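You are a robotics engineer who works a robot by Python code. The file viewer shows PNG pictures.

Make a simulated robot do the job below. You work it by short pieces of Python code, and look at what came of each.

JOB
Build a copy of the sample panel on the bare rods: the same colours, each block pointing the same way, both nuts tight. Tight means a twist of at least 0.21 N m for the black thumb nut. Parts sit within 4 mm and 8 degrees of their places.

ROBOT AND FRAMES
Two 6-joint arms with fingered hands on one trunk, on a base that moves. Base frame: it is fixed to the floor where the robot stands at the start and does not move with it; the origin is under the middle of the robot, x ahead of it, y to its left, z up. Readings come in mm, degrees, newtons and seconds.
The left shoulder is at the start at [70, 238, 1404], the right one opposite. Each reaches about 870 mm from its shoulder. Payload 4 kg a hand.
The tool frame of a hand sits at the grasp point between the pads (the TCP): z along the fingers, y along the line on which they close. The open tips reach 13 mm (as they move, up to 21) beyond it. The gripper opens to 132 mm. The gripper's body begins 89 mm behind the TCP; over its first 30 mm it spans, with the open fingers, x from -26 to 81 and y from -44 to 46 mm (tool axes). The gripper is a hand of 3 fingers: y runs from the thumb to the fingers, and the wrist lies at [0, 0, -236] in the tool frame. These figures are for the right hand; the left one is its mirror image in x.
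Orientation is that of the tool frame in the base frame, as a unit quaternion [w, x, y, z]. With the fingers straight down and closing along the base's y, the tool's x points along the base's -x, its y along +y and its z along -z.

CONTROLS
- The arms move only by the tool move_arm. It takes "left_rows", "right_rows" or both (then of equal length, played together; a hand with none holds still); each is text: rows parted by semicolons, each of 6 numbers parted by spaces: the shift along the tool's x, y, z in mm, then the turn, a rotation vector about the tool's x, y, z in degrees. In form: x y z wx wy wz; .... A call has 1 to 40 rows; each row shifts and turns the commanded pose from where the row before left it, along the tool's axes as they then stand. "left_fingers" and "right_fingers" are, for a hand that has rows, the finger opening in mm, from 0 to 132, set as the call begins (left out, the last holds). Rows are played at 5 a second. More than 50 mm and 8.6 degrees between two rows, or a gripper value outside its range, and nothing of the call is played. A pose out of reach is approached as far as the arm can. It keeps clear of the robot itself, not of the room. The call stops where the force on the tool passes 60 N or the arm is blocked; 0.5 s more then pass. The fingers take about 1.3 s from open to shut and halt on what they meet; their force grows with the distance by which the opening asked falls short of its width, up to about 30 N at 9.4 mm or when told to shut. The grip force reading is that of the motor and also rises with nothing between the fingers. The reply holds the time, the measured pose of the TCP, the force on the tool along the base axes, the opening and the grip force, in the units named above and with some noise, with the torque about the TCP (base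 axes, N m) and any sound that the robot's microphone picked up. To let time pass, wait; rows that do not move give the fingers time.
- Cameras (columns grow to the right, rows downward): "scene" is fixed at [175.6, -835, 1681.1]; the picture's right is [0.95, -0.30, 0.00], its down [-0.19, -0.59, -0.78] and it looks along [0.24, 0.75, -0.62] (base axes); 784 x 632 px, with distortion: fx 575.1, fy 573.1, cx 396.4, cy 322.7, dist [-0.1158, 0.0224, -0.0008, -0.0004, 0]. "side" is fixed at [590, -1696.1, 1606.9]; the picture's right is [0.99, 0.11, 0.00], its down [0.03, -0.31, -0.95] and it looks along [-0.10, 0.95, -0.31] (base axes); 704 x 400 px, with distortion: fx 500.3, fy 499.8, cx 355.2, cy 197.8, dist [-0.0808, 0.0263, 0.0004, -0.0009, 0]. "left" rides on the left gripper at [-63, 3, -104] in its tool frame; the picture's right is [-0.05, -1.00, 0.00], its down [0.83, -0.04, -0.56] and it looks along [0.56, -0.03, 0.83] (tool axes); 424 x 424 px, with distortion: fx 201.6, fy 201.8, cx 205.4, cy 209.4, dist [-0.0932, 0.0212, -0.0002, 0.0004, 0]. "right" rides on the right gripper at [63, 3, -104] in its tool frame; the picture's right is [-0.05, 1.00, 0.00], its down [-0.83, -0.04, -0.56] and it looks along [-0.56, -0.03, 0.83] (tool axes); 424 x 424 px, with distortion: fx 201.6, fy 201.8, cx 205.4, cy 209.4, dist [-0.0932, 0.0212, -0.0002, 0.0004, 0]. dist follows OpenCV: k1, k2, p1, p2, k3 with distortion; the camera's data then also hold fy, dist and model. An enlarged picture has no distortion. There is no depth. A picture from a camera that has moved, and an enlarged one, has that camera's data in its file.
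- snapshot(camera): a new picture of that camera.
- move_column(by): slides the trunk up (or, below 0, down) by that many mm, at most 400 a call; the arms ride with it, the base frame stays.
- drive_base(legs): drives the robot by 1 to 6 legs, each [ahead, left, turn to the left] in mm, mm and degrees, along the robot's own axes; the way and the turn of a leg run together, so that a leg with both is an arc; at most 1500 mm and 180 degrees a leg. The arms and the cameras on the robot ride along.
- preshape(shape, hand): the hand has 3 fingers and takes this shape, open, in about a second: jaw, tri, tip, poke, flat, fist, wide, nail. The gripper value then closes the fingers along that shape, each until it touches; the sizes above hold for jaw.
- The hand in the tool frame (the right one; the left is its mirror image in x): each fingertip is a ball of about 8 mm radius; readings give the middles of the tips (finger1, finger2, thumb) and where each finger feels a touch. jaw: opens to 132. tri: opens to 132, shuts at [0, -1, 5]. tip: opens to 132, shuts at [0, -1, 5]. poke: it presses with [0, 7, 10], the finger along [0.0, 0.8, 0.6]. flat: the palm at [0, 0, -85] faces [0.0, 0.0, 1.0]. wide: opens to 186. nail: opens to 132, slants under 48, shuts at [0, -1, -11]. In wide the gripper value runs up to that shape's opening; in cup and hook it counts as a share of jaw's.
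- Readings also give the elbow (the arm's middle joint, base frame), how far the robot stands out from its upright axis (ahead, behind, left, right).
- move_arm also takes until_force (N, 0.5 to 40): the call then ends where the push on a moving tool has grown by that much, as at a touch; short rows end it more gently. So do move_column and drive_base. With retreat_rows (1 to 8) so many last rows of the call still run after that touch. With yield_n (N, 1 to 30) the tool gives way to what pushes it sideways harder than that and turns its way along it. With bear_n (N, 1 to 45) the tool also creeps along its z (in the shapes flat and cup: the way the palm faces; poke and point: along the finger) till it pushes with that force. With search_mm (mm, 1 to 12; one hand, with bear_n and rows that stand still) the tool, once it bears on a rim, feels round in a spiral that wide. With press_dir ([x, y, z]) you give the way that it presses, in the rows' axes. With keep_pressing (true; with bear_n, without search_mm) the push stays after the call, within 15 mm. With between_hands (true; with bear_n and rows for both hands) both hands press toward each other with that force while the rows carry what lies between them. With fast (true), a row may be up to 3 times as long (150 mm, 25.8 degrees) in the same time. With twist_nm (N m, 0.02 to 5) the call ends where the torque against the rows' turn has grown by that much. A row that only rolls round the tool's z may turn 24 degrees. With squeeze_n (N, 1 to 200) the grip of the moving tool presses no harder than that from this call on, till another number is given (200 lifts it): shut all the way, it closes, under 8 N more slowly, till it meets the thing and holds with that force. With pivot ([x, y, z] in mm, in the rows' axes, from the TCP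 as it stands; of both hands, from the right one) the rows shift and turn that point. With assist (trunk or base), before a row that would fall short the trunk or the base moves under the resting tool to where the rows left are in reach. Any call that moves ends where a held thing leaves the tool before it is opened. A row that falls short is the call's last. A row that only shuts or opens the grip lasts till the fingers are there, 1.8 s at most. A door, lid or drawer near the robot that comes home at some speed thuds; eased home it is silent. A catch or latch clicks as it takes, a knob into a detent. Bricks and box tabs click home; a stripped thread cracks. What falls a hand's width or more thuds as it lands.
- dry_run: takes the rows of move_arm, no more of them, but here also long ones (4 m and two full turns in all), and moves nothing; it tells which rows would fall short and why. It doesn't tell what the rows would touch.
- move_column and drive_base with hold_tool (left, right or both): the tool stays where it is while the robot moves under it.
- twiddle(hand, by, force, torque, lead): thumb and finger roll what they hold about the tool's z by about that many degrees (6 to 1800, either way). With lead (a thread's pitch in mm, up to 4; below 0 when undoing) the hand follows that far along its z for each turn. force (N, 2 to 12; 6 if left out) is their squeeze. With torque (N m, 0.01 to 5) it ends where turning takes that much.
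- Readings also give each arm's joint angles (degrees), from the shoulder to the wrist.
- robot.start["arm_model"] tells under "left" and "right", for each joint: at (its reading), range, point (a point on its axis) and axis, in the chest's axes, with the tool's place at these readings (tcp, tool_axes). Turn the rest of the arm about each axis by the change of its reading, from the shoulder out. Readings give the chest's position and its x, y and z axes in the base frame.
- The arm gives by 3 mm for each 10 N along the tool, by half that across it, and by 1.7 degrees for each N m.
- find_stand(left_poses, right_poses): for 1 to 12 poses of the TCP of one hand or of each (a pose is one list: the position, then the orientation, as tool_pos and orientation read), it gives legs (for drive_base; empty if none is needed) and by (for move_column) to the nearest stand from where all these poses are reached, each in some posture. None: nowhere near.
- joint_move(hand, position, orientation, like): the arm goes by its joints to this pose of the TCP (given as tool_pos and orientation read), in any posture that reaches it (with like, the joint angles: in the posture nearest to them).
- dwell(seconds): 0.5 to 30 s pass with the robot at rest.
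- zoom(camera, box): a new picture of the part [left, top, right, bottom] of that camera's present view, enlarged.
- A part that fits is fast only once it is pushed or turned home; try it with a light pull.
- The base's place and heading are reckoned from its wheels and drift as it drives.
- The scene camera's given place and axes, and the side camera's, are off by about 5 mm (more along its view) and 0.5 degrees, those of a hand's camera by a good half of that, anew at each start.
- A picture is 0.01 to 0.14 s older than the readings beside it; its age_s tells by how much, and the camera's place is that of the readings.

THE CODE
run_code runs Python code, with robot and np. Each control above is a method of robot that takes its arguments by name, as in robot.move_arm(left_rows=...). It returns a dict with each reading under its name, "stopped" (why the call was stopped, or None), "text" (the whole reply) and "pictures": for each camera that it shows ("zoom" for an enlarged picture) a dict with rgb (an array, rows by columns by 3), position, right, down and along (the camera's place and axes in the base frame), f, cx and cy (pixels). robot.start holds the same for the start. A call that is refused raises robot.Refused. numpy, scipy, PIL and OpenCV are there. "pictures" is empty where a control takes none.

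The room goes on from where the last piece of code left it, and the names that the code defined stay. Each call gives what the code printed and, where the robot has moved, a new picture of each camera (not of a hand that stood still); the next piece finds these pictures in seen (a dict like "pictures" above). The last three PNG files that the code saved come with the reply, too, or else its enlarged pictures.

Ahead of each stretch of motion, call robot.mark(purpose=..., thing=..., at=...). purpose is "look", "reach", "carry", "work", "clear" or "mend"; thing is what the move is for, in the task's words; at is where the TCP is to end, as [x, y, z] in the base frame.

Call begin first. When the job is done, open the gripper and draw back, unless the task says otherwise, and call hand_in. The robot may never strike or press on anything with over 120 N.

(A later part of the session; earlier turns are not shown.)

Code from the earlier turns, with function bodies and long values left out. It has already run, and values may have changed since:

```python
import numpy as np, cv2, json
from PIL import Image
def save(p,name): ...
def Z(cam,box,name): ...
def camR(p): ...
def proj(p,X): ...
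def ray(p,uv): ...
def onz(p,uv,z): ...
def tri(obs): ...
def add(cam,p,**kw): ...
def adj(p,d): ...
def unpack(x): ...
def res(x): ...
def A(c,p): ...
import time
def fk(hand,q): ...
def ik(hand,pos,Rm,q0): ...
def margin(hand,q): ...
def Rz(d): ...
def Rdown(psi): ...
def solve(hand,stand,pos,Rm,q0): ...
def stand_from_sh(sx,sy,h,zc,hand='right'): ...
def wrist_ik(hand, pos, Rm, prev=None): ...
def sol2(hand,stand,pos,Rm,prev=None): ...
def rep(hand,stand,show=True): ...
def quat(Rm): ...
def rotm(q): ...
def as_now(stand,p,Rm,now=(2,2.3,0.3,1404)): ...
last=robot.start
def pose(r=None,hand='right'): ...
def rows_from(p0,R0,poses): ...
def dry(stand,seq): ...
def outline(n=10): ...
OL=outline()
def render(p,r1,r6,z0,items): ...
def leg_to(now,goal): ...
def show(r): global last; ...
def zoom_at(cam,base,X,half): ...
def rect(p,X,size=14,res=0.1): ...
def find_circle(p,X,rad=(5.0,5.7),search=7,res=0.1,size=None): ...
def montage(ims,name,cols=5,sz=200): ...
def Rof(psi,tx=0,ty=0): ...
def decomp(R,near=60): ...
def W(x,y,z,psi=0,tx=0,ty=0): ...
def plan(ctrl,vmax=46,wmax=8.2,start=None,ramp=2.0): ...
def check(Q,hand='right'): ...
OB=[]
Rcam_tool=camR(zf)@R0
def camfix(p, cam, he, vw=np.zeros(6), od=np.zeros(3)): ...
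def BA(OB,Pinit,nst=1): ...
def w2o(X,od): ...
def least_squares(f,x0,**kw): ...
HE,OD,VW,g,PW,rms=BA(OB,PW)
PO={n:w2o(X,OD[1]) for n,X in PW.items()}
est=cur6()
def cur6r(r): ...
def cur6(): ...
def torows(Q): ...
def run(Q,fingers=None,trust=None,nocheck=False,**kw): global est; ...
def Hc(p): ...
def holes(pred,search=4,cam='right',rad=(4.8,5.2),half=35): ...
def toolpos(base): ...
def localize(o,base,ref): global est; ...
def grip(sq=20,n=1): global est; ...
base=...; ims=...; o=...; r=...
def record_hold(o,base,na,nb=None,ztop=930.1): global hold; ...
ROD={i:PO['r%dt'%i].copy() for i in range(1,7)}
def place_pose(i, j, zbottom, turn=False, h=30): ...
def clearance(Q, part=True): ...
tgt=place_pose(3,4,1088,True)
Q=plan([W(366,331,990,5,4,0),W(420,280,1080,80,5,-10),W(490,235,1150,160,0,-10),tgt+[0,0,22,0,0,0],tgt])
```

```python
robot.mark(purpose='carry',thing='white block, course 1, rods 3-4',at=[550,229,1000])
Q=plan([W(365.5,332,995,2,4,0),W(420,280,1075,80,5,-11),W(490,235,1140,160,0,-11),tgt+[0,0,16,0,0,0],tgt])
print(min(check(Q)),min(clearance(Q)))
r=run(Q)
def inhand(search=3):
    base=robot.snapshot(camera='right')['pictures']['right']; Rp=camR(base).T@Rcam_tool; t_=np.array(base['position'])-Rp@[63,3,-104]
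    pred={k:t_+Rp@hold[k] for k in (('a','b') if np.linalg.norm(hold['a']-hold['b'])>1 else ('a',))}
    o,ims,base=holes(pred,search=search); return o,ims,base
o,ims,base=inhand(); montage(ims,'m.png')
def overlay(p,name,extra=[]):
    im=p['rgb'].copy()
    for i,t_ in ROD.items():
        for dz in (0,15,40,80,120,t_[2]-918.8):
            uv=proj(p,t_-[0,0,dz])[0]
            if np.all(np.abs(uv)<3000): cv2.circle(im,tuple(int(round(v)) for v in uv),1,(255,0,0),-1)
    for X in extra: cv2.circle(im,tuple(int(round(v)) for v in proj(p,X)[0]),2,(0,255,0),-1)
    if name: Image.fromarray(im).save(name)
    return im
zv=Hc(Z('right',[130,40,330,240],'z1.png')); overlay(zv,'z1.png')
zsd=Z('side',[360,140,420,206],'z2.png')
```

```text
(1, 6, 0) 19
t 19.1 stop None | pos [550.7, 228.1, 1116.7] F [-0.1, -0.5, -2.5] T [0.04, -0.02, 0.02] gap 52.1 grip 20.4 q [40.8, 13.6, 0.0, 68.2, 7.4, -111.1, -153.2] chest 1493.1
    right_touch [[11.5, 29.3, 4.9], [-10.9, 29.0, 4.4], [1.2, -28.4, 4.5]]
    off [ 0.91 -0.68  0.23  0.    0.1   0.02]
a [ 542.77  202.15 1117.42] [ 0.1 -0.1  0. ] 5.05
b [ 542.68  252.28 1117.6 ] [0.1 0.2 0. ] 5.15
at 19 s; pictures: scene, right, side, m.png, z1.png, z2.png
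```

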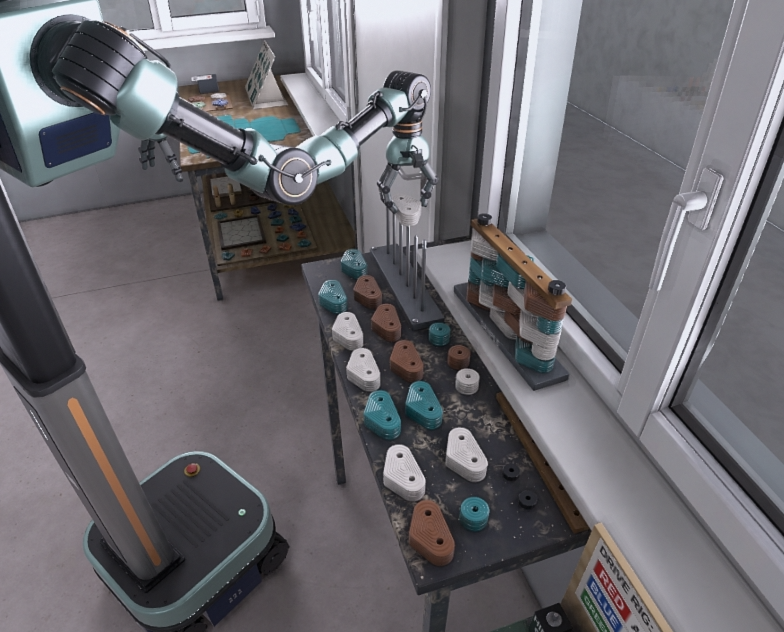

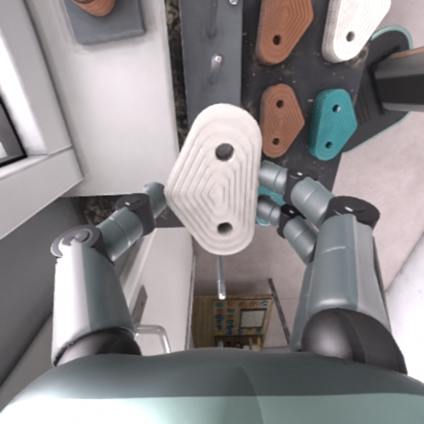

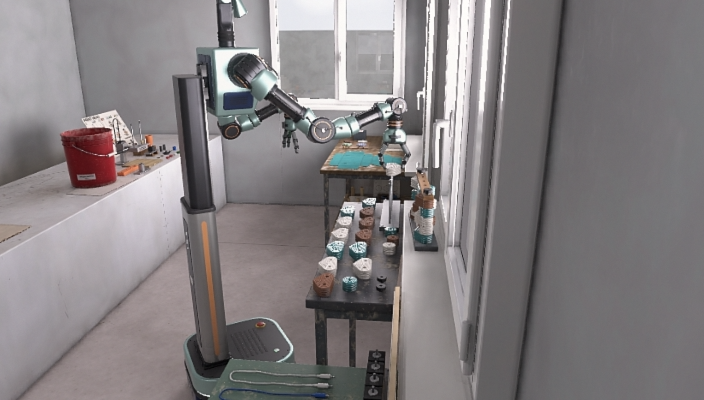

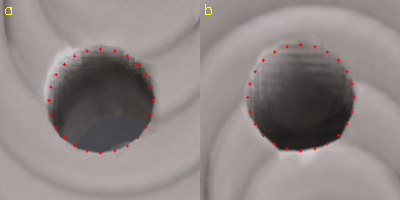

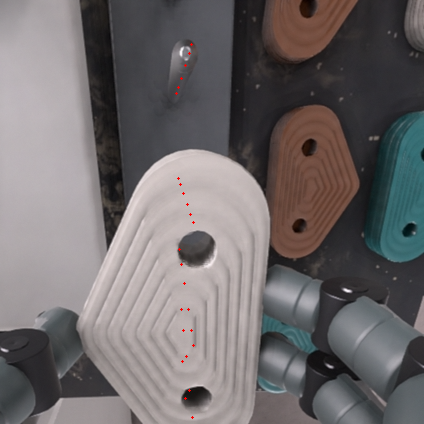

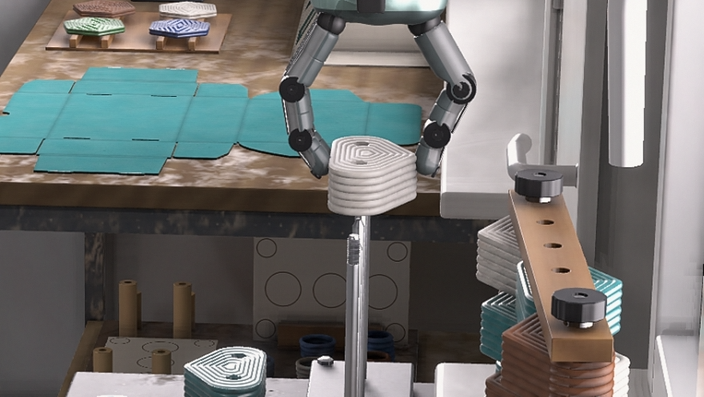

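```python
def rodview(ids,base=None,half=35,size=10):
    base=base or robot.snapshot(camera='right')['pictures']['right']; ims=[]; zs={}
    for i in ids:
        z=Hc(zoom_at('right',Hc(base),ROD[i],half)); zs[i]=z
        im=rect(z,ROD[i],size,0.05); im=np.clip(im.astype(float)*1.2,0,255).astype(np.uint8).copy(); n=im.shape[0]
        for k in range(-size,size+1,2):
            for l in range(-size,size+1,2): cv2.circle(im,(int(n/2+k/0.05),int(n/2+l/0.05)),3 if (k,l)==(0,0) else 1,(255,0,0),-1)
        ims.append(('rod%d'%i,im))
    montage(ims,'rods.png',3,400); return zs
zs=rodview([5,1])
z5=Z('right',[180,30,250,100],'z1.png'); z1_=Z('right',[187,245,257,315],'z2.png')
```

```text
at 19 s; pictures: rods.png, z1.png, z2.png
```

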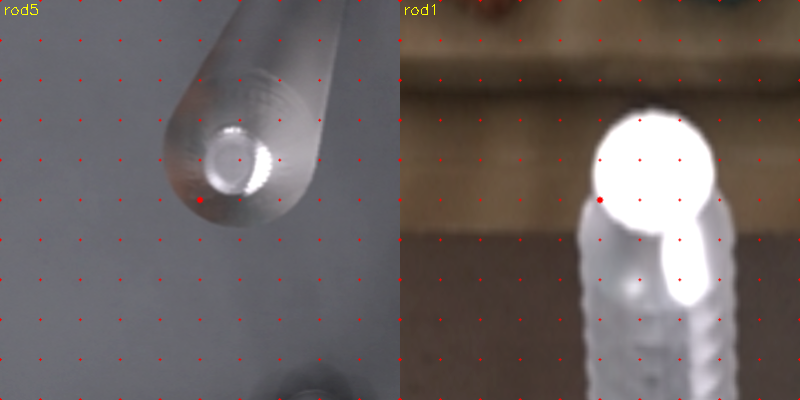

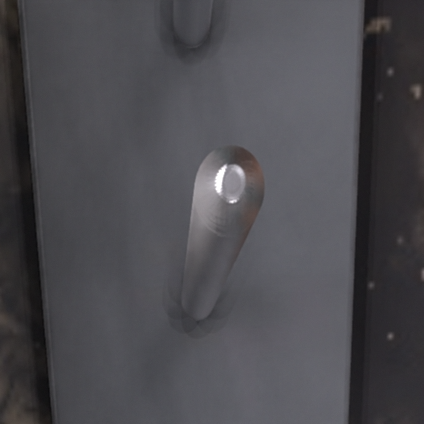

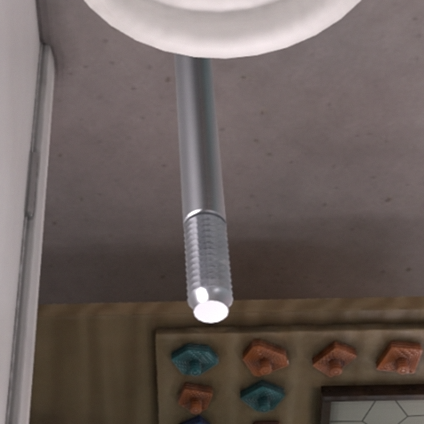

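```python
def Hc(p):
    q=camfix(p,'right',HE['right']); q['raw']=p; return q
def addview(vid,o,rods={},stand=1,sg=1.3):
    for n,(Y,z,uv) in o.items():
        if n in PW: OB.append(('right',vid,stand,z['raw'],n,uv,sg))
    for i,(z,off) in rods.items(): OB.append(('right',vid,stand,z['raw'],'r%dt'%i,proj(z,ROD[i]+[off[0],off[1],0])[0],1.0))
zs=rodview([5,1])
o3,ims,base=holes({n:PO[n]+[2,2,0] for n in ['B3a','B2a','B2b','A2a','A2b','A3a']}); montage(ims,'m.png',6)
addview('v3',o3,{5:(zs[5],(1.75,1.95)),1:(zs[1],(2.7,1.4))})
print(toolpos(base),est)
w=est.copy(); w[:2]+=[0.55,1.5]
w1=w.copy(); w1[2]-=3; w2=w.copy(); w2[2]-=24
Q=np.array([w1,w1*2/3+w2/3,w1/3+w2*2/3,w2])
r=run(Q,until_force=6,trust=1)
```

```text
B3a [465.06 115.31 930.15] [-0.75 -0.65  0.  ] 5.0
B2a [454.45 236.41 930.15] [-0.25 -1.05  0.  ] 5.0
B2b [454.36 186.5  930.14] [-0.65 -0.95  0.  ] 5.05
A2a [374.48 242.96 930.2 ] [-0.35 -0.85  0.  ] 5.0
A2b [374.97 193.14 930.14] [-1.05 -0.7   0.  ] 5.2
A3a [376.2  112.76 930.1 ] [-0.95 -0.6   0.  ] 5.0
[ 551.02  228.77 1115.85] [ 550.24  228.44 1116.59  180.24   -3.7     0.06]
t 20.6 stop None | pos [551.8, 228.8, 1092.7] F [0.0, 0.4, -1.2] T [-0.04, -0.01, 0.0] gap 52.1 grip 19.6 q [39.9, 13.1, 0.0, 65.4, 7.0, -107.4, -153.3] chest 1493.1
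    right_touch [[12.7, 29.4, 5.0], [-11.5, 29.0, 4.9], [1.3, -28.9, 3.2]]
    off [ 1.01 -1.14  0.11  0.    0.05  0.01]
at 21 s; pictures: scene, right, side, rods.png, m.png
```

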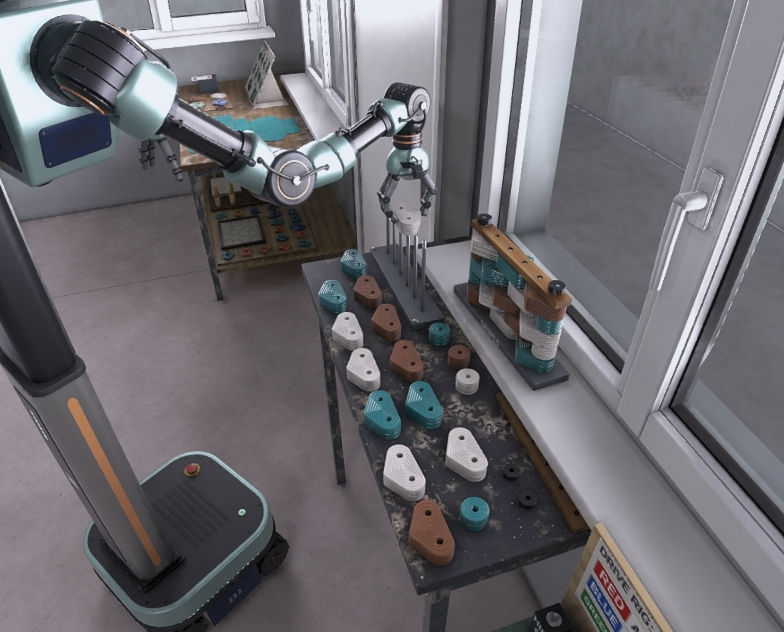

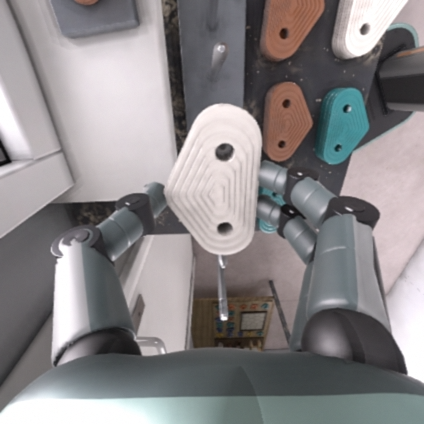

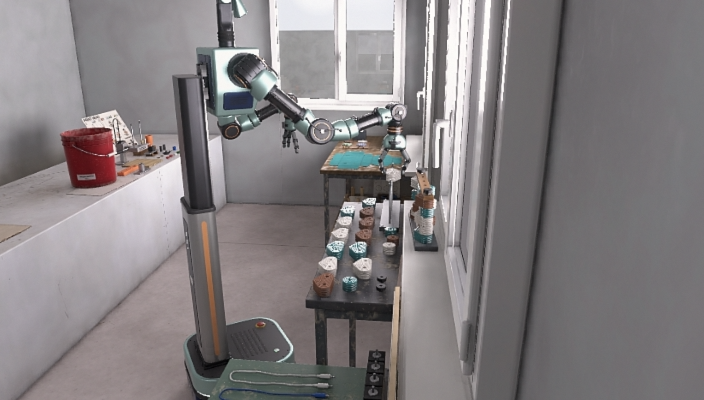

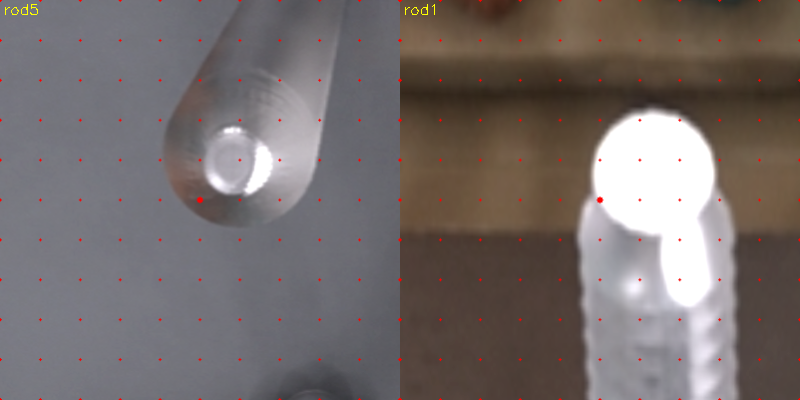

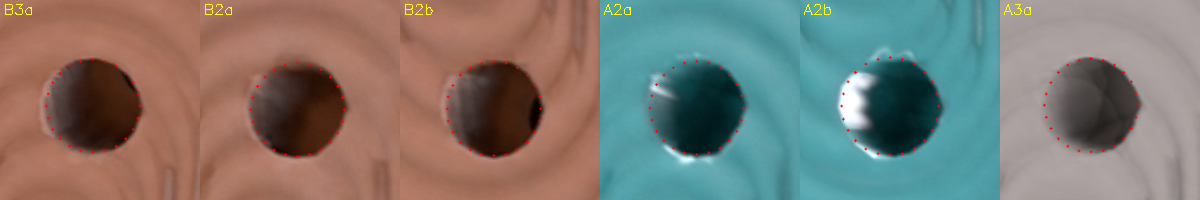

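```python
def line(w,step=10):
    n=max(1,int(np.ceil(np.linalg.norm(w[:3]-est[:3])/step))); return np.array([est+(w-est)*(k+1)/n for k in range(n)])
w=est.copy(); w[2]=998
r=run(line(w,16),until_force=6,trust=1)
zsd=Z('side',[360,150,420,226],'z1.png'); zsc=Z('scene',[360,160,460,300],'z2.png')
```

```text
t 24.7 stop None | pos [550.6, 229.4, 997.0] F [0.2, -0.1, -1.5] T [0.0, -0.02, -0.02] gap 52.3 grip 20.4 q [38.9, 11.4, 0.0, 50.2, 5.5, -91.2, -153.9] chest 1493.1
    right_touch [[12.3, 29.1, 5.0], [-11.0, 29.7, 4.7], [1.2, -28.7, 3.5]]
    off [-0.19 -0.54 -1.    0.    0.05  0.01]
at 25 s; pictures: scene, right, side, z1.png, z2.png
```

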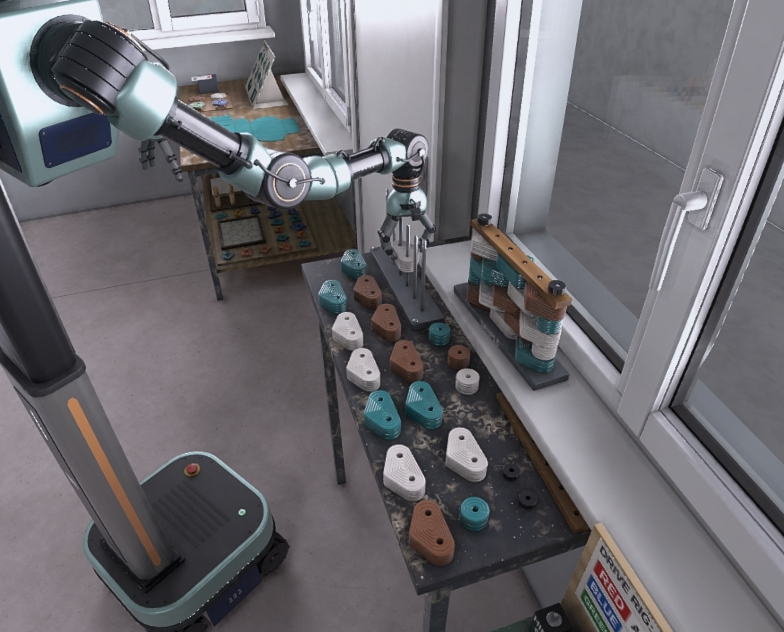

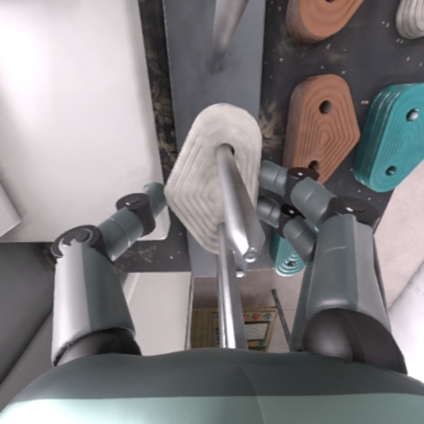

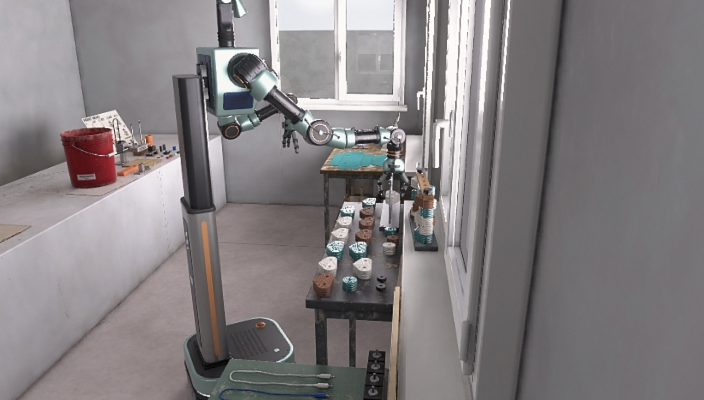

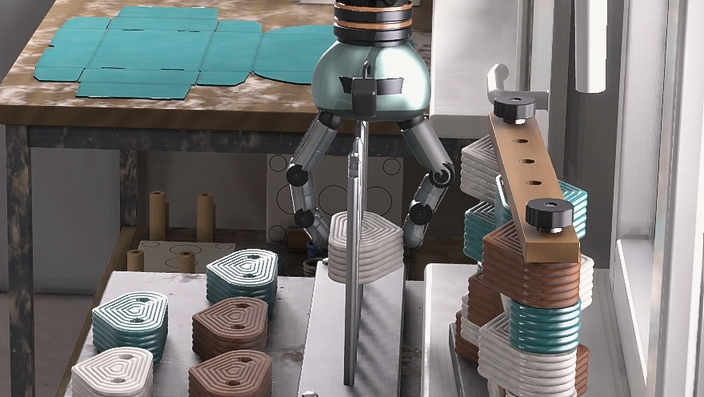

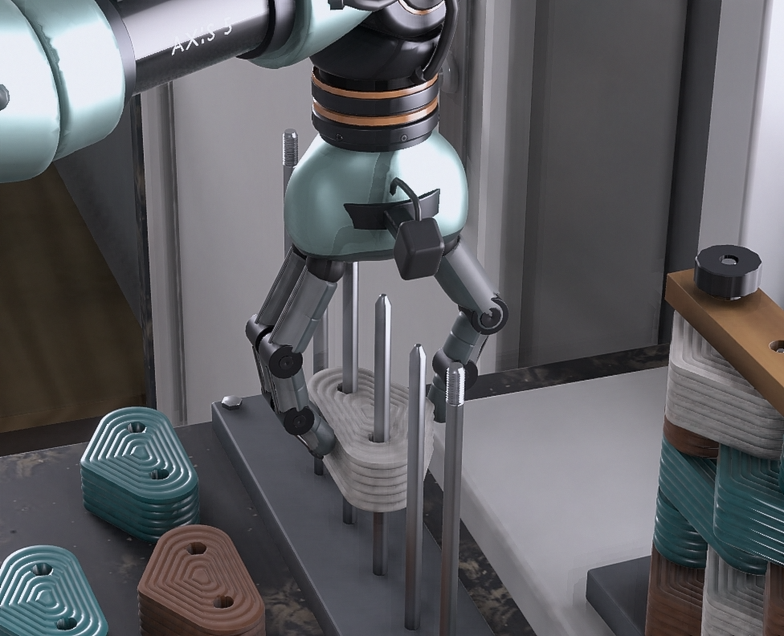

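```python
w=est.copy(); w[2]=984
r=run(line(w,3.5),until_force=3,trust=1)
zsc=Z('scene',[370,170,450,280],'z2.png')
```

```text
t 26.3 stop stopped in row 4 (right hand): the force on the tool changed by as much as was asked; the commanded pose now lies on the row's line, as far along as the tool got | pos [550.4, 229.9, 986.2] F [0.2, -0.9, -1.0] T [0.09, 0.04, 0.03] gap 52.3 grip 20.0 q [39.5, 11.3, 0.0, 47.1, 5.5, -88.7, -154.2] chest 1493.1
    right_touch [[12.2, 29.3, 5.4], [-10.9, 29.1, 5.9], [1.3, -28.3, 3.3]]
    off [-0.39 -0.04  2.2   0.08  0.22  0.01]
at 26 s; pictures: scene, right, side, z2.png
```

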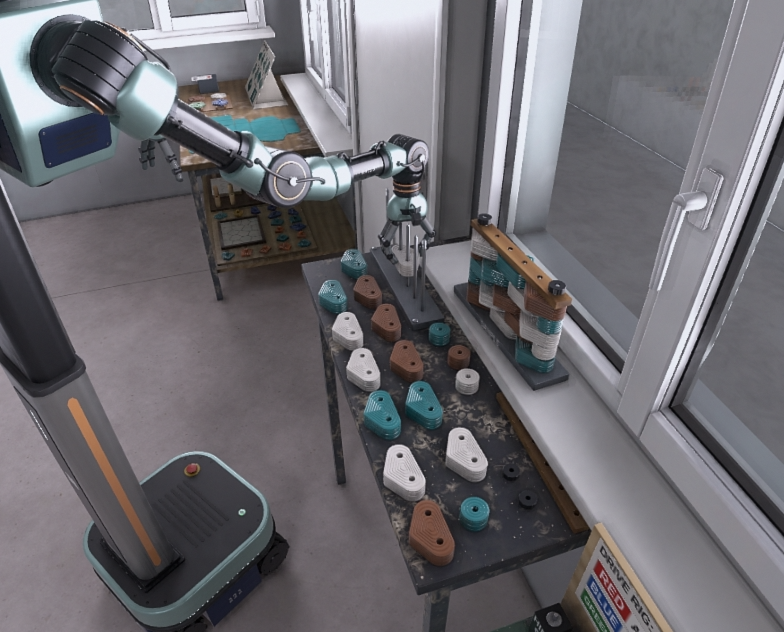

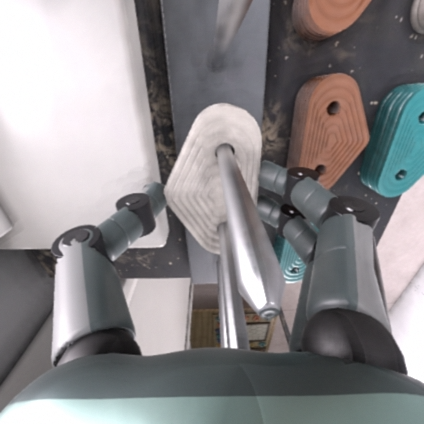

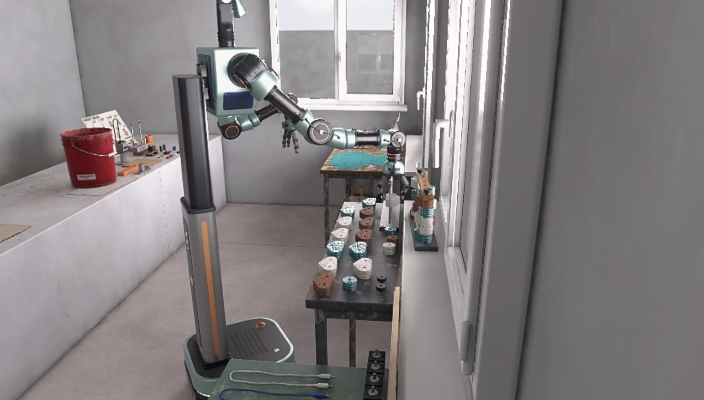

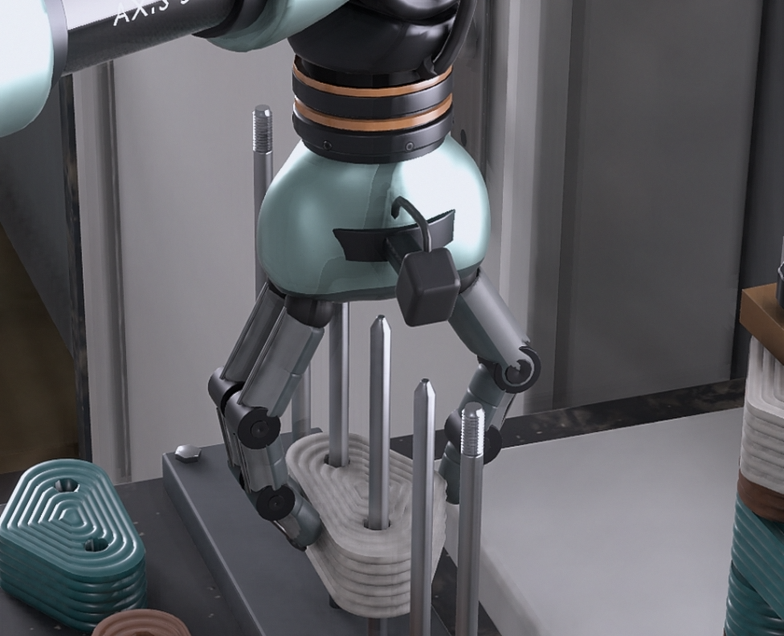

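```python
robot.mark(purpose='clear',thing='white block, course 1',at=[550,229,1105])
def release(gap=64,n=1):
    r=robot.move_arm(right_rows='; '.join(['0 0 0 0 0 0']*n),right_fingers=gap); show(r)
    extra=[l for l in r['text'].split('\n') if not l.startswith(('left','right','time','trunk','robot','stands','chest'))]; print(extra); return r
r=release(64,2)
t=time.time(); HE,OD,VW,g,PW,rms=BA(OB,PW); print(rms,HE['right'],OD,g); print(VW)
PO={n:w2o(X,OD[1]) for n,X in PW.items()}; ROD={i:PO['r%dt'%i].copy() for i in range(1,7)}; print(ROD)
zsc=Z('scene',[370,220,450,330],'z2.png')
```

```text
t 27.5 stop None | pos [549.2, 229.8, 986.3] F [0.7, -1.0, 1.6] T [0.06, 0.16, -0.03] gap 63.1 grip 0.1 q [39.5, 11.2, 0.0, 47.1, 5.5, -88.9, -154.1] chest 1493.1
[]
0.35478487237753037 [-1.74  2.69 -1.67  0.07  0.3   0.25] [array([0., 0., 0.]), array([-4.63,  2.05,  0.06])] [ 930.05   -0.    918.26  916.34  913.95  921.26 1096.22 1079.24]
{'left0': array([-0.14,  0.4 ,  0.18,  0.02,  0.03,  0.01]), 'right0': array([ 0.12, -0.46,  0.02, -0.04, -0.02, -0.02]), 'v1': array([ 0.42,  0.1 , -0.96, -0.11,  0.02,  0.02]), 'v2': array([ 0.06,  0.6 ,  0.55,  0.01, -0.04, -0.07]), 'v3': array([-0.55, -0.67, -0.02,  0.02, -0.01,  0.08])}
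{1: array([ 542.08,  353.01, 1096.21]), 2: array([ 542.03,  302.98, 1079.22]), 3: array([ 542.05,  252.99, 1079.23]), 4: array([ 542.11,  202.99, 1079.25]), 5: array([ 542.14,  153.05, 1079.26]), 6: array([ 542.08,  103.04, 1096.22])}
at 28 s; pictures: scene, right, side, z2.png
```

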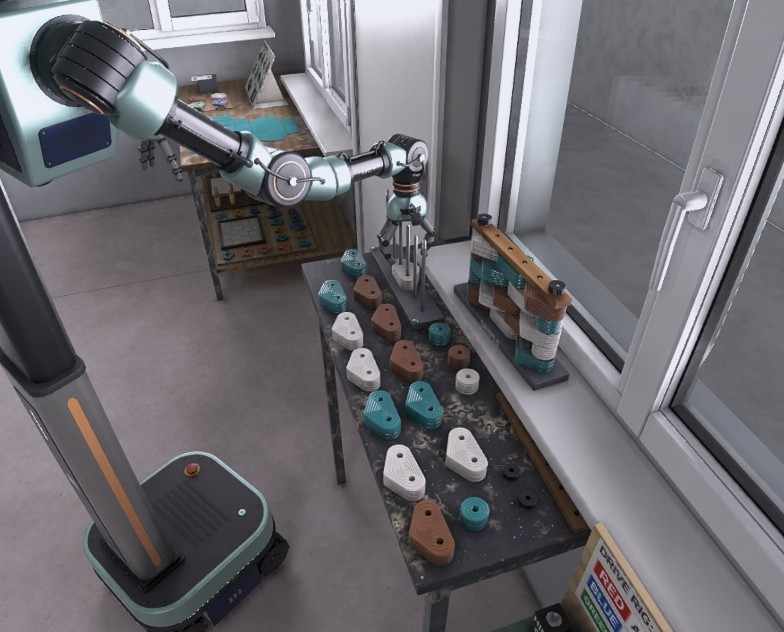

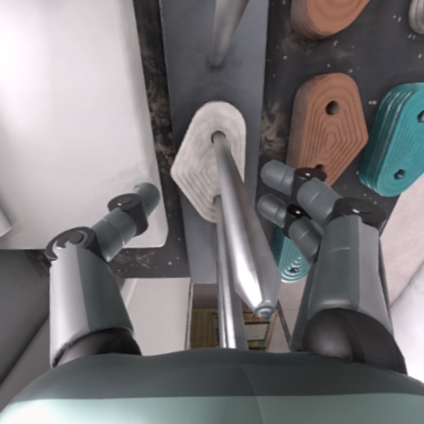

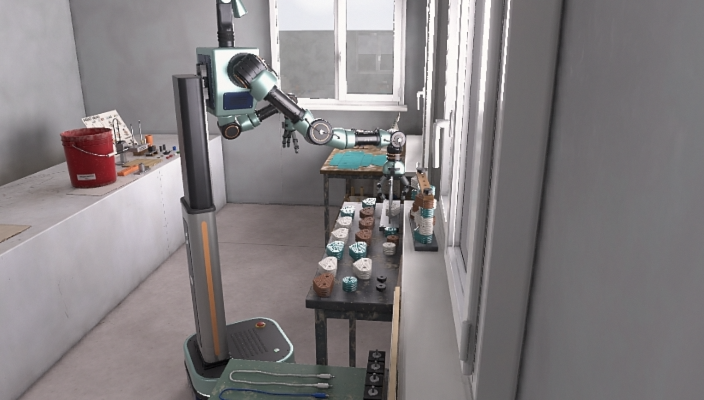

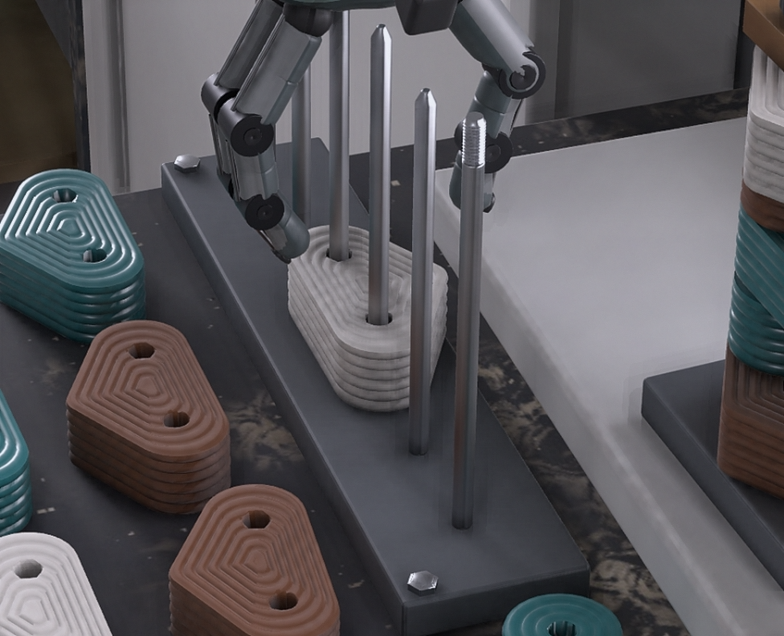

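```python
def pick_pose(n,z=927.6,tx=0,ty=0,src=None):
    src=src or PO
    a,b=src[n+'a'],src[n+'b']; u=a-b; psi=np.degrees(np.arctan2(u[1],u[0]))-90
    R=Rof(psi,tx,ty); c=(a+b)/2-9.0*Rdown(psi)[:,1]; c[2]=z-4.8
    return np.r_[c-R@[0,0,4.8],psi,tx,ty]
def radial_tilt(p,deg):
    sh=np.array(last['chest position'])+np.array(last['chest axes']).T@[67.5,-237,0]; d=np.array(p[:2])-sh[:2]; d/=np.linalg.norm(d)
    return d[1]*deg,-d[0]*deg
def from_rods(goal,ztop=1112,tilt=10,xmid=455):
    s=est.copy(); c=[]
    if ztop-s[2]>40: c.append(np.r_[s[:2],(s[2]+ztop)/2+12,s[3:]])
    c.append(np.r_[s[:2],ztop+10,s[3]+(goal[3]-s[3])*0.04,s[4:]])
    m=[xmid,s[1]*0.6+goal[1]*0.4]
    c.append(np.r_[m,ztop+5,s[3]*0.65+goal[3]*0.35,radial_tilt(m,tilt)])
    c.append(np.r_[goal[:2],goal[2]+70,goal[3]+(s[3]-goal[3])*0.06,goal[4:]]); c.append(goal); return c
def vet(Q,part,need=6):
    ck=check(Q); cl=clearance(Q,part); print('rows',len(Q),'joint margin',min(ck),'ik err',max(c[2] for c in ck),'clear',min(cl),cl); assert min(cl)>=need and max(c[2] for c in ck)<2
g_=pick_pose('A2'); hv=g_+[0,0,20,0,0,0]; print(g_)
Q=plan(from_rods(hv)); vet(Q,False)
robot.mark(purpose='reach',thing='teal block for course 1',at=[float(v) for v in g_[:3]])
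r=run(Q,fingers=64)
o,ims,base=holes({n:PO[n] for n in ['A2a','A2b','B2a']}); montage(ims,'m.png'); print(toolpos(base),est)
```

```text
[364.97 217.1  927.6    1.11   0.     0.  ]
rows 26 joint margin (2, 6, 0) ik err 0 clear 4 [4, 16, 17, 26, 23, 20, 20, 25, 33, 43, 55, 67, 76, 79, 82, 84, 85, 86, 88, 89, 93, 97, 101, 105, 107, 108]
Traceback (most recent call last):
  File "code34", line 19, in <module>
    Q=plan(from_rods(hv)); vet(Q,False)
                           ~~~^^^^^^^^^
  File "code34", line 17, in vet
    ck=check(Q); cl=clearance(Q,part); print('rows',len(Q),'joint margin',min(ck),'ik err',max(c[2] for c in ck),'clear',min(cl),cl); assert min(cl)>=need and max(c[2] for c in ck)<2
                                                                                                                                             ^^^^^^^^^^^^^^^^^^^^^^^^^^^^^^^^^^^^^^^^^
AssertionError
at 28 s; pictures: none, as the robot has not moved
```

```python
def vet(Q,part,need=6):
    ck=check(Q); cl=clearance(Q,part); print('rows',len(Q),'joint margin',min(ck),'ik err',max(c[2] for c in ck),'clear',cl); assert min(cl[1:])>=need and max(c[2] for c in ck)<2
vet(Q,False)
robot.mark(purpose='reach',thing='teal block for course 1',at=[float(v) for v in g_[:3]])
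r=run(Q,fingers=64)
o,ims,base=holes({n:PO[n] for n in ['A2a','A2b','B2a']}); montage(ims,'m.png'); print(toolpos(base),est)
```

```text
rows 26 joint margin (2, 6, 0) ik err 0 clear [4, 16, 17, 26, 23, 20, 20, 25, 33, 43, 55, 67, 76, 79, 82, 84, 85, 86, 88, 89, 93, 97, 101, 105, 107, 108]
t 33.3 stop None | pos [364.6, 215.5, 947.8] F [0.5, -0.1, 0.5] T [0.02, -0.04, -0.04] gap 63.2 grip 0.1 q [3.0, 5.2, 0.0, 94.2, 5.1, -97.1, 32.9] chest 1491.8
    off [-0.37 -1.6   0.2  -0.14  0.    0.  ]
A2a [372.58 240.41 930.11] [-0.9  -1.85  0.  ] 5.05
A2b [373.5  190.39 930.1 ] [-0.95 -1.9   0.  ] 5.0
B2a [452.8  233.91 930.06] [-0.6  -1.95  0.  ] 5.05
[363.95 215.46 948.1 ] [364.78 216.3  947.7    1.04   0.     0.  ]
at 33 s; pictures: scene, right, side, m.png
```

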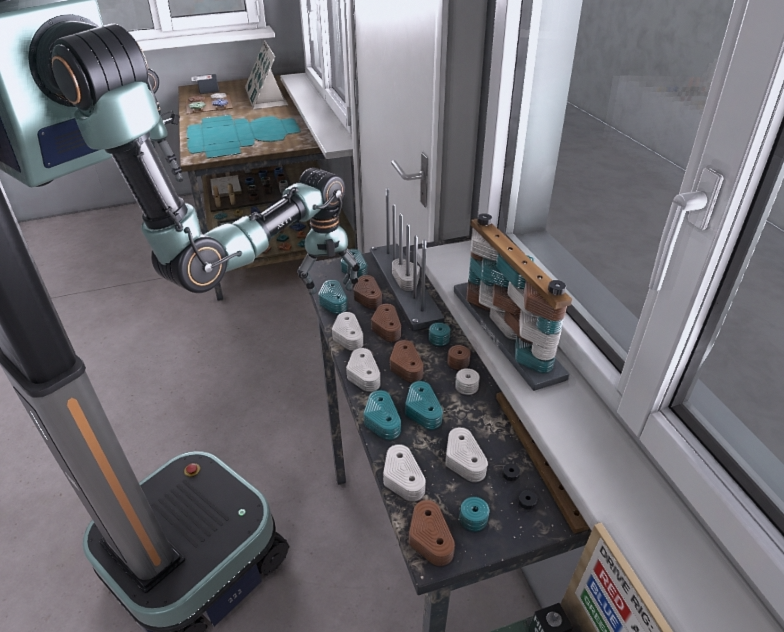

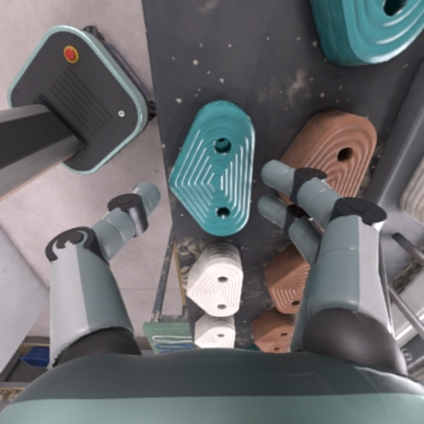

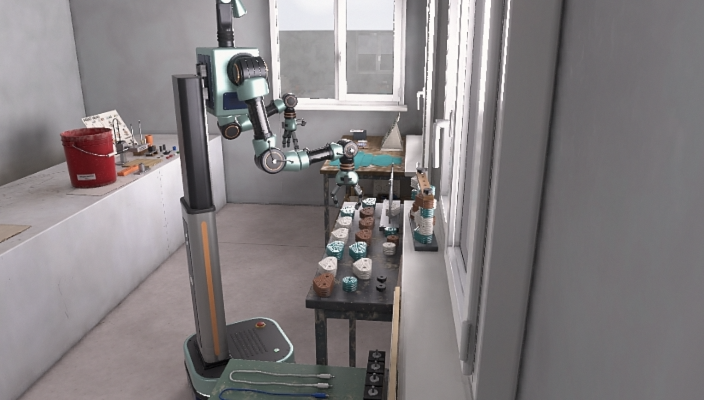

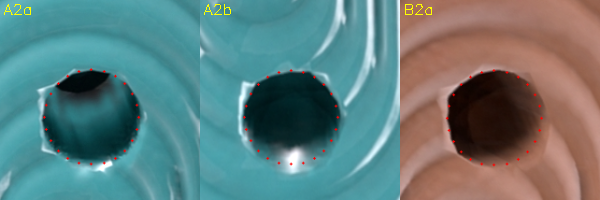

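```python
localize(o,base,PO); addview('v4',o)
r=run(plan([g_],vmax=8,ramp=1),until_force=6,trust=0.9); assert not r['stopped']
r=grip(); assert 48<r['right_finger_gap']<56
o,ims,base=holes({n:PO[n] for n in ['A2a','A2b']}); record_hold(o,base,'A2a','A2b')
def to_rods(tgt,tilt=9,xmid=462,over=14):
    s=est.copy(); c=[np.r_[s[:2],s[2]+70,s[3]+(tgt[3]-s[3])*0.01,s[4:]]]
    m=[min(xmid,max(s[0]+30,430)) if s[0]<500 else s[0]-15,s[1]*0.5+tgt[1]*0.5]
    c.append(np.r_[m,tgt[2]-25,s[3]*0.5+tgt[3]*0.5,radial_tilt(m,tilt)])
    m=[tgt[0]-55,s[1]*0.1+tgt[1]*0.9]
    c.append(np.r_[m,tgt[2]+over+6,s[3]*0.12+tgt[3]*0.88,radial_tilt(m,tilt)])
    c.append(tgt+[0,0,over,0,0,0]); c.append(tgt); return c
tgt=place_pose(5,6,1102.5); print(tgt)
Q=plan(to_rods(tgt,over=8),vmax=40); vet(Q,True); print(check(Q))
robot.mark(purpose='carry',thing='teal block, course 1, rods 5-6',at=[float(tgt[0]),float(tgt[1]),1004])
r=run(Q,trust=0.85)
o,ims,base=inhand(); montage(ims,'m.png'); zs=rodview([4]); print(toolpos(base),est)
```

```text
est [364.76 217.36 947.9    1.04   0.     0.  ]
t 34.7 stop None | pos [364.2, 215.9, 926.2] F [-1.3, 0.0, 1.6] T [0.0, -0.11, -0.01] gap 62.3 grip 0.1 q [3.0, 4.8, 0.0, 90.4, 4.7, -93.2, 32.5] chest 1492.3
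    right_touch [None, [-10.0, 52.5, -2.5], None]
    off [-0.77 -1.2  -1.4   0.02 -0.08 -0.24]
t 36.3 stop None | pos [366.2, 215.4, 926.5] F [-0.3, -0.1, 0.2] T [-0.02, -0.01, 0.0] gap 52.3 grip 19.6 q [3.1, 4.9, 0.0, 90.2, 4.9, -93.2, 32.5] chest 1492.6
    right_touch [[11.8, 28.4, 4.8], [-11.7, 29.3, 4.8], [0.0, -28.8, 4.3]]
[[12.7, 33.8, 5.6], [-12.2, 33.9, 4.8], [-0.5, -35.1, 3.7]]
A2a [373.93 240.81 930.11] [ 0.45 -1.45  0.  ] 5.0
A2b [374.85 190.89 930.1 ] [ 0.4 -1.4  0. ] 4.95
hold {'a': array([25.12,  9.16, -3.76]), 'b': array([-24.81,   9.1 ,  -3.58]), 'up': array([-0.,  0., -1.])}
[ 532.98  127.87 1128.82    0.07   -0.2    -0.06]
rows 10 joint margin (1, 6, 0) ik err 0 clear [108, 105, 96, 83, 69, 59, 46, 17, 15, 19]
[(20, 6, 0), (15, 6, 0), (10, 6, 0), (7, 6, 0), (5, 6, 0), (4, 6, 0), (4, 6, 0), (2, 6, 0), (1, 6, 0), (2, 6, 0)]
t 39.4 stop None | pos [535.1, 127.8, 1128.5] F [-0.4, 0.1, -2.7] T [0.0, 0.0, 0.03] gap 52.4 grip 20.0 q [28.3, 30.6, 0.0, 84.5, 28.9, -113.5, 30.2] chest 1493.5
    right_touch [[11.8, 29.1, 5.2], [-11.6, 30.1, 5.2], [0.0, -29.3, 3.8]]
    off [ 2.12 -0.07 -0.32  0.17 -0.12 -0.1 ]
a [ 543.11  154.87 1131.06] [0.15 0.3  0.  ] 5.1
b [ 543.28  104.84 1131.27] [0.15 0.2  0.  ] 4.9
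[ 533.74  129.8  1127.24] [ 533.3   127.86 1128.77    0.1    -0.22   -0.08]
at 39 s; pictures: scene, right, side, m.png, rods.png
```

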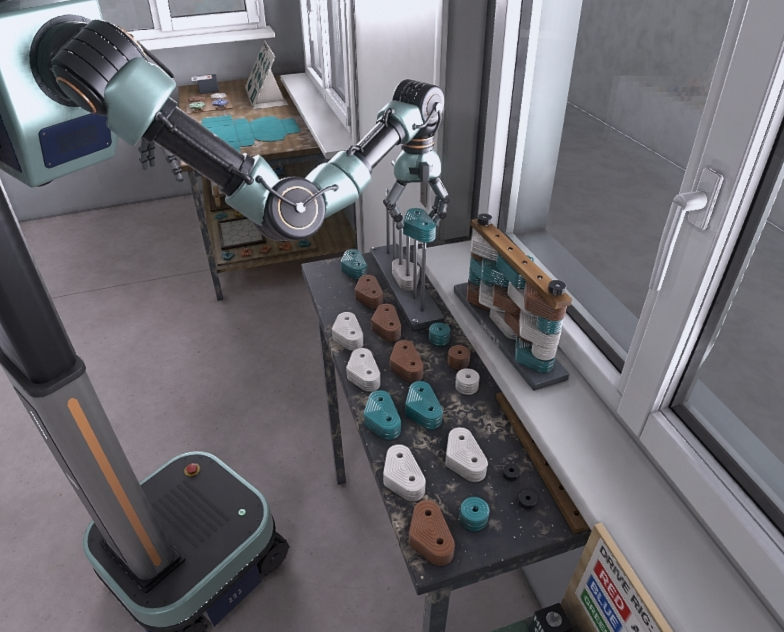

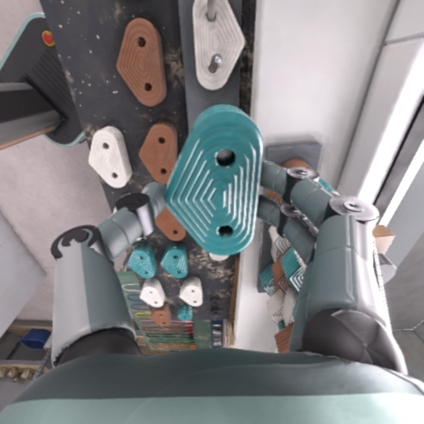

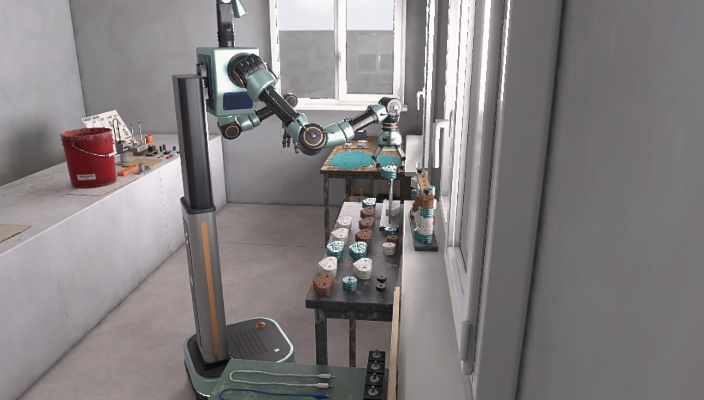

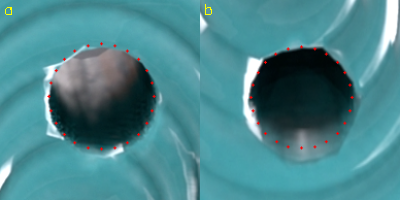

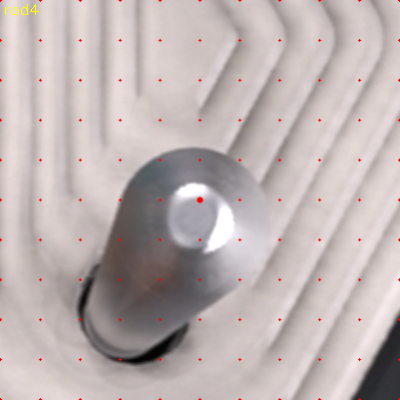

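```python
def tipfind(zs,search=5):
    out={}; ims=[]
    for i,z in zs.items():
        Y,uv,rr,v=find_circle(z,ROD[i],rad=(1.5,1.9) if i not in(1,6) else (2.7,3.1),search=search,res=0.05); out[i]=(Y-ROD[i])[:2]; ims.append(('rod%d'%i,v)); print('rod',i,out[i],round(rr,2))
    return out,ims
offs,ims2=tipfind(zs); montage(ims2,'m.png')
def correction(o,i,j,off):
    c=np.mean([v[0] for v in o.values()],0); d=(ROD[i]+ROD[j])[:2]/2+off-c[:2]; dpsi=0
    if 'b' in o:
        u=o['a'][0]-o['b'][0]; v=ROD[1]-ROD[6]
        dpsi=(np.degrees(np.arctan2(v[1],v[0])-np.arctan2(u[1],u[0]))+90)%180-90
    print('correction',d,round(dpsi,2)); return d,dpsi
def thread(d,dpsi,depth):
    global est
    est[:2]-=d   # the picture tells where the hand really is
    w=est.copy(); w[:2]+=d; w[3]+=dpsi; w[2]-=1.5; n=int(np.ceil((depth-1.5)/8)); e=w.copy(); e[2]-=depth-1.5
    return run(np.array([w]+[w+(e-w)*(k+1)/n for k in range(n)]),until_force=6,trust=1)
def lower(zend,guard=0):
    w=est.copy(); w[2]=zend+guard; r=None
    if est[2]-w[2]>2: r=run(plan([w],vmax=24,ramp=1.5),trust=1)
    if guard: w[2]=zend-3; r=run(line(w,4),until_force=4,trust=1)
    return r
d,dp=correction(o,5,6,np.array([-0.05,-0.85]))
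r=thread(d,dp,36); assert not r['stopped']
r=lower(1004.5)
```

```text
rod 4 [-0.33 -0.53] 1.35
correction [-1.14 -2.66] -0.19
t 41.8 stop None | pos [532.7, 124.9, 1091.3] F [0.3, -0.1, -1.7] T [0.05, 0.0, 0.0] gap 52.4 grip 19.6 q [25.6, 29.8, 0.0, 81.9, 27.9, -108.4, 29.5] chest 1493.5
    right_touch [[11.8, 29.4, 5.1], [-11.0, 28.5, 4.4], [-0.3, -28.4, 3.3]]
    off [-0.6  -2.96 -1.47  0.01 -0.11  0.08]
t 43.5 stop None | pos [533.0, 126.2, 1004.4] F [-0.6, 1.3, -2.6] T [0.0, 0.01, 0.0] gap 52.4 grip 19.9 q [23.2, 25.7, 0.0, 70.7, 23.4, -95.6, 25.5] chest 1493.5
    right_touch [[12.2, 28.7, 4.6], [-11.1, 29.6, 4.5], [0.2, -29.5, 4.0]]
    off [-0.3  -1.66 -0.1   0.01 -0.11  0.08]
at 43 s; pictures: scene, right, side, m.png
```

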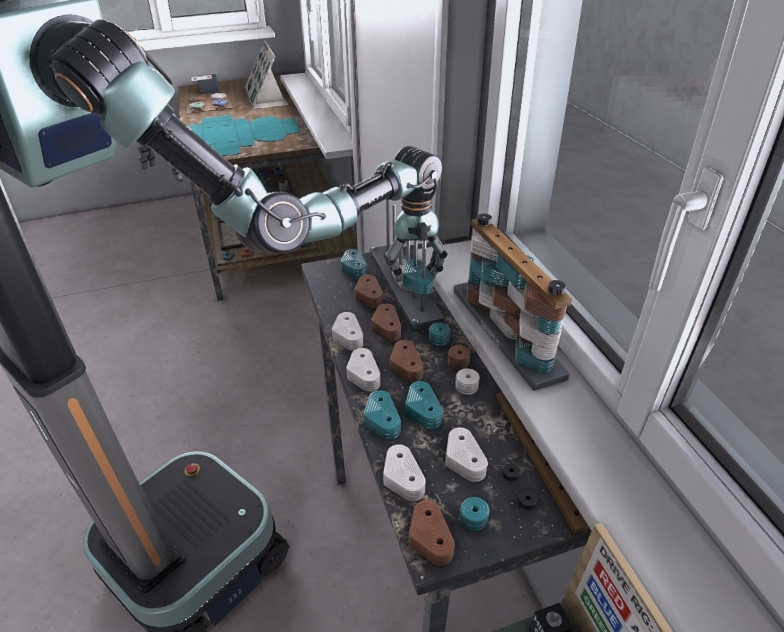

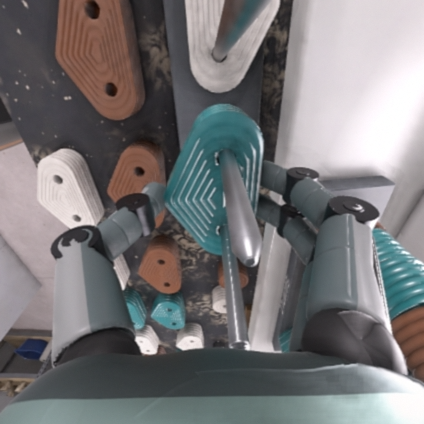

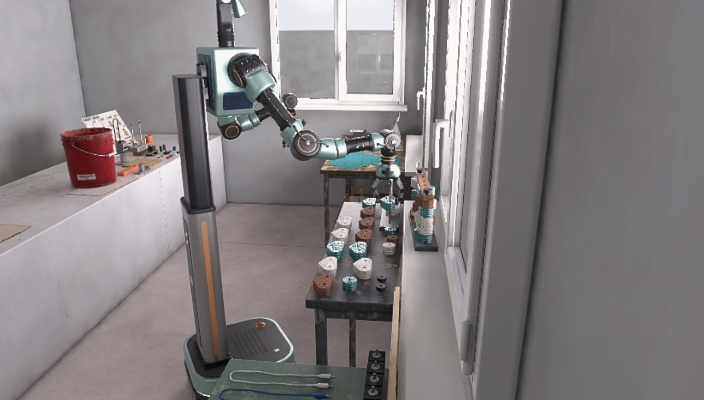

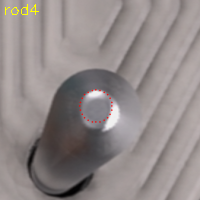

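```python
robot.mark(purpose='clear',thing='teal block, course 1',at=[533,128,1115])
r=release(64,2)
zsc=Z('scene',[370,220,450,330],'z2.png')
def approach(n,ztop=1112,dz=20,extra=[],tx=0,ty=0,tilt=10,thing='block',fingers=66):
    global g_,o,base
    g_=pick_pose(n,tx=tx,ty=ty); hv=g_+[0,0,dz,0,0,0]; print(g_)
    Q=plan(from_rods(hv,ztop,tilt),vmax=42); vet(Q,False)
    robot.mark(purpose='reach',thing=thing,at=[float(v) for v in g_[:3]])
    r=run(Q,fingers=fingers,trust=0.85)
    o,ims,base=holes({k:PO[k] for k in [n+'a',n+'b']+extra},search=5); montage(ims,'m.png'); print(toolpos(base),est)
approach('B2',ztop=1120,thing='brown block for course 1')
```

```text
t 44.6 stop None | pos [532.7, 124.5, 1004.7] F [-0.4, 0.3, -0.2] T [-0.04, -0.01, 0.02] gap 63.2 grip 0.1 q [23.1, 25.7, 0.0, 70.7, 23.3, -95.5, 25.5] chest 1493.5
[]
[444.46 210.84 927.6    0.15   0.     0.  ]
rows 11 joint margin (3, 6, 0) ik err 0 clear [5, 16, 14, 14, 31, 31, 28, 28, 29, 29, 29]
t 47.2 stop None | pos [441.7, 208.7, 947.2] F [-1.4, 0.9, -0.7] T [-0.01, 0.01, 0.02] gap 65.1 grip 0.1 q [14.6, 10.9, 0.0, 78.5, 10.4, -93.3, 31.3] chest 1492.6
    off [-2.76 -2.14 -0.4   0.1  -0.24  0.24]
B2a [456.85 235.61 930.06] [ 3.45 -0.25  0.  ] 5.1
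B2b [456.28 185.56 930.07] [ 2.75 -0.3   0.  ] 5.0
[442.11 209.13 946.84] [444.05 210.52 947.54   0.16  -0.04   0.04]
at 47 s; pictures: scene, right, side, z2.png, m.png
```

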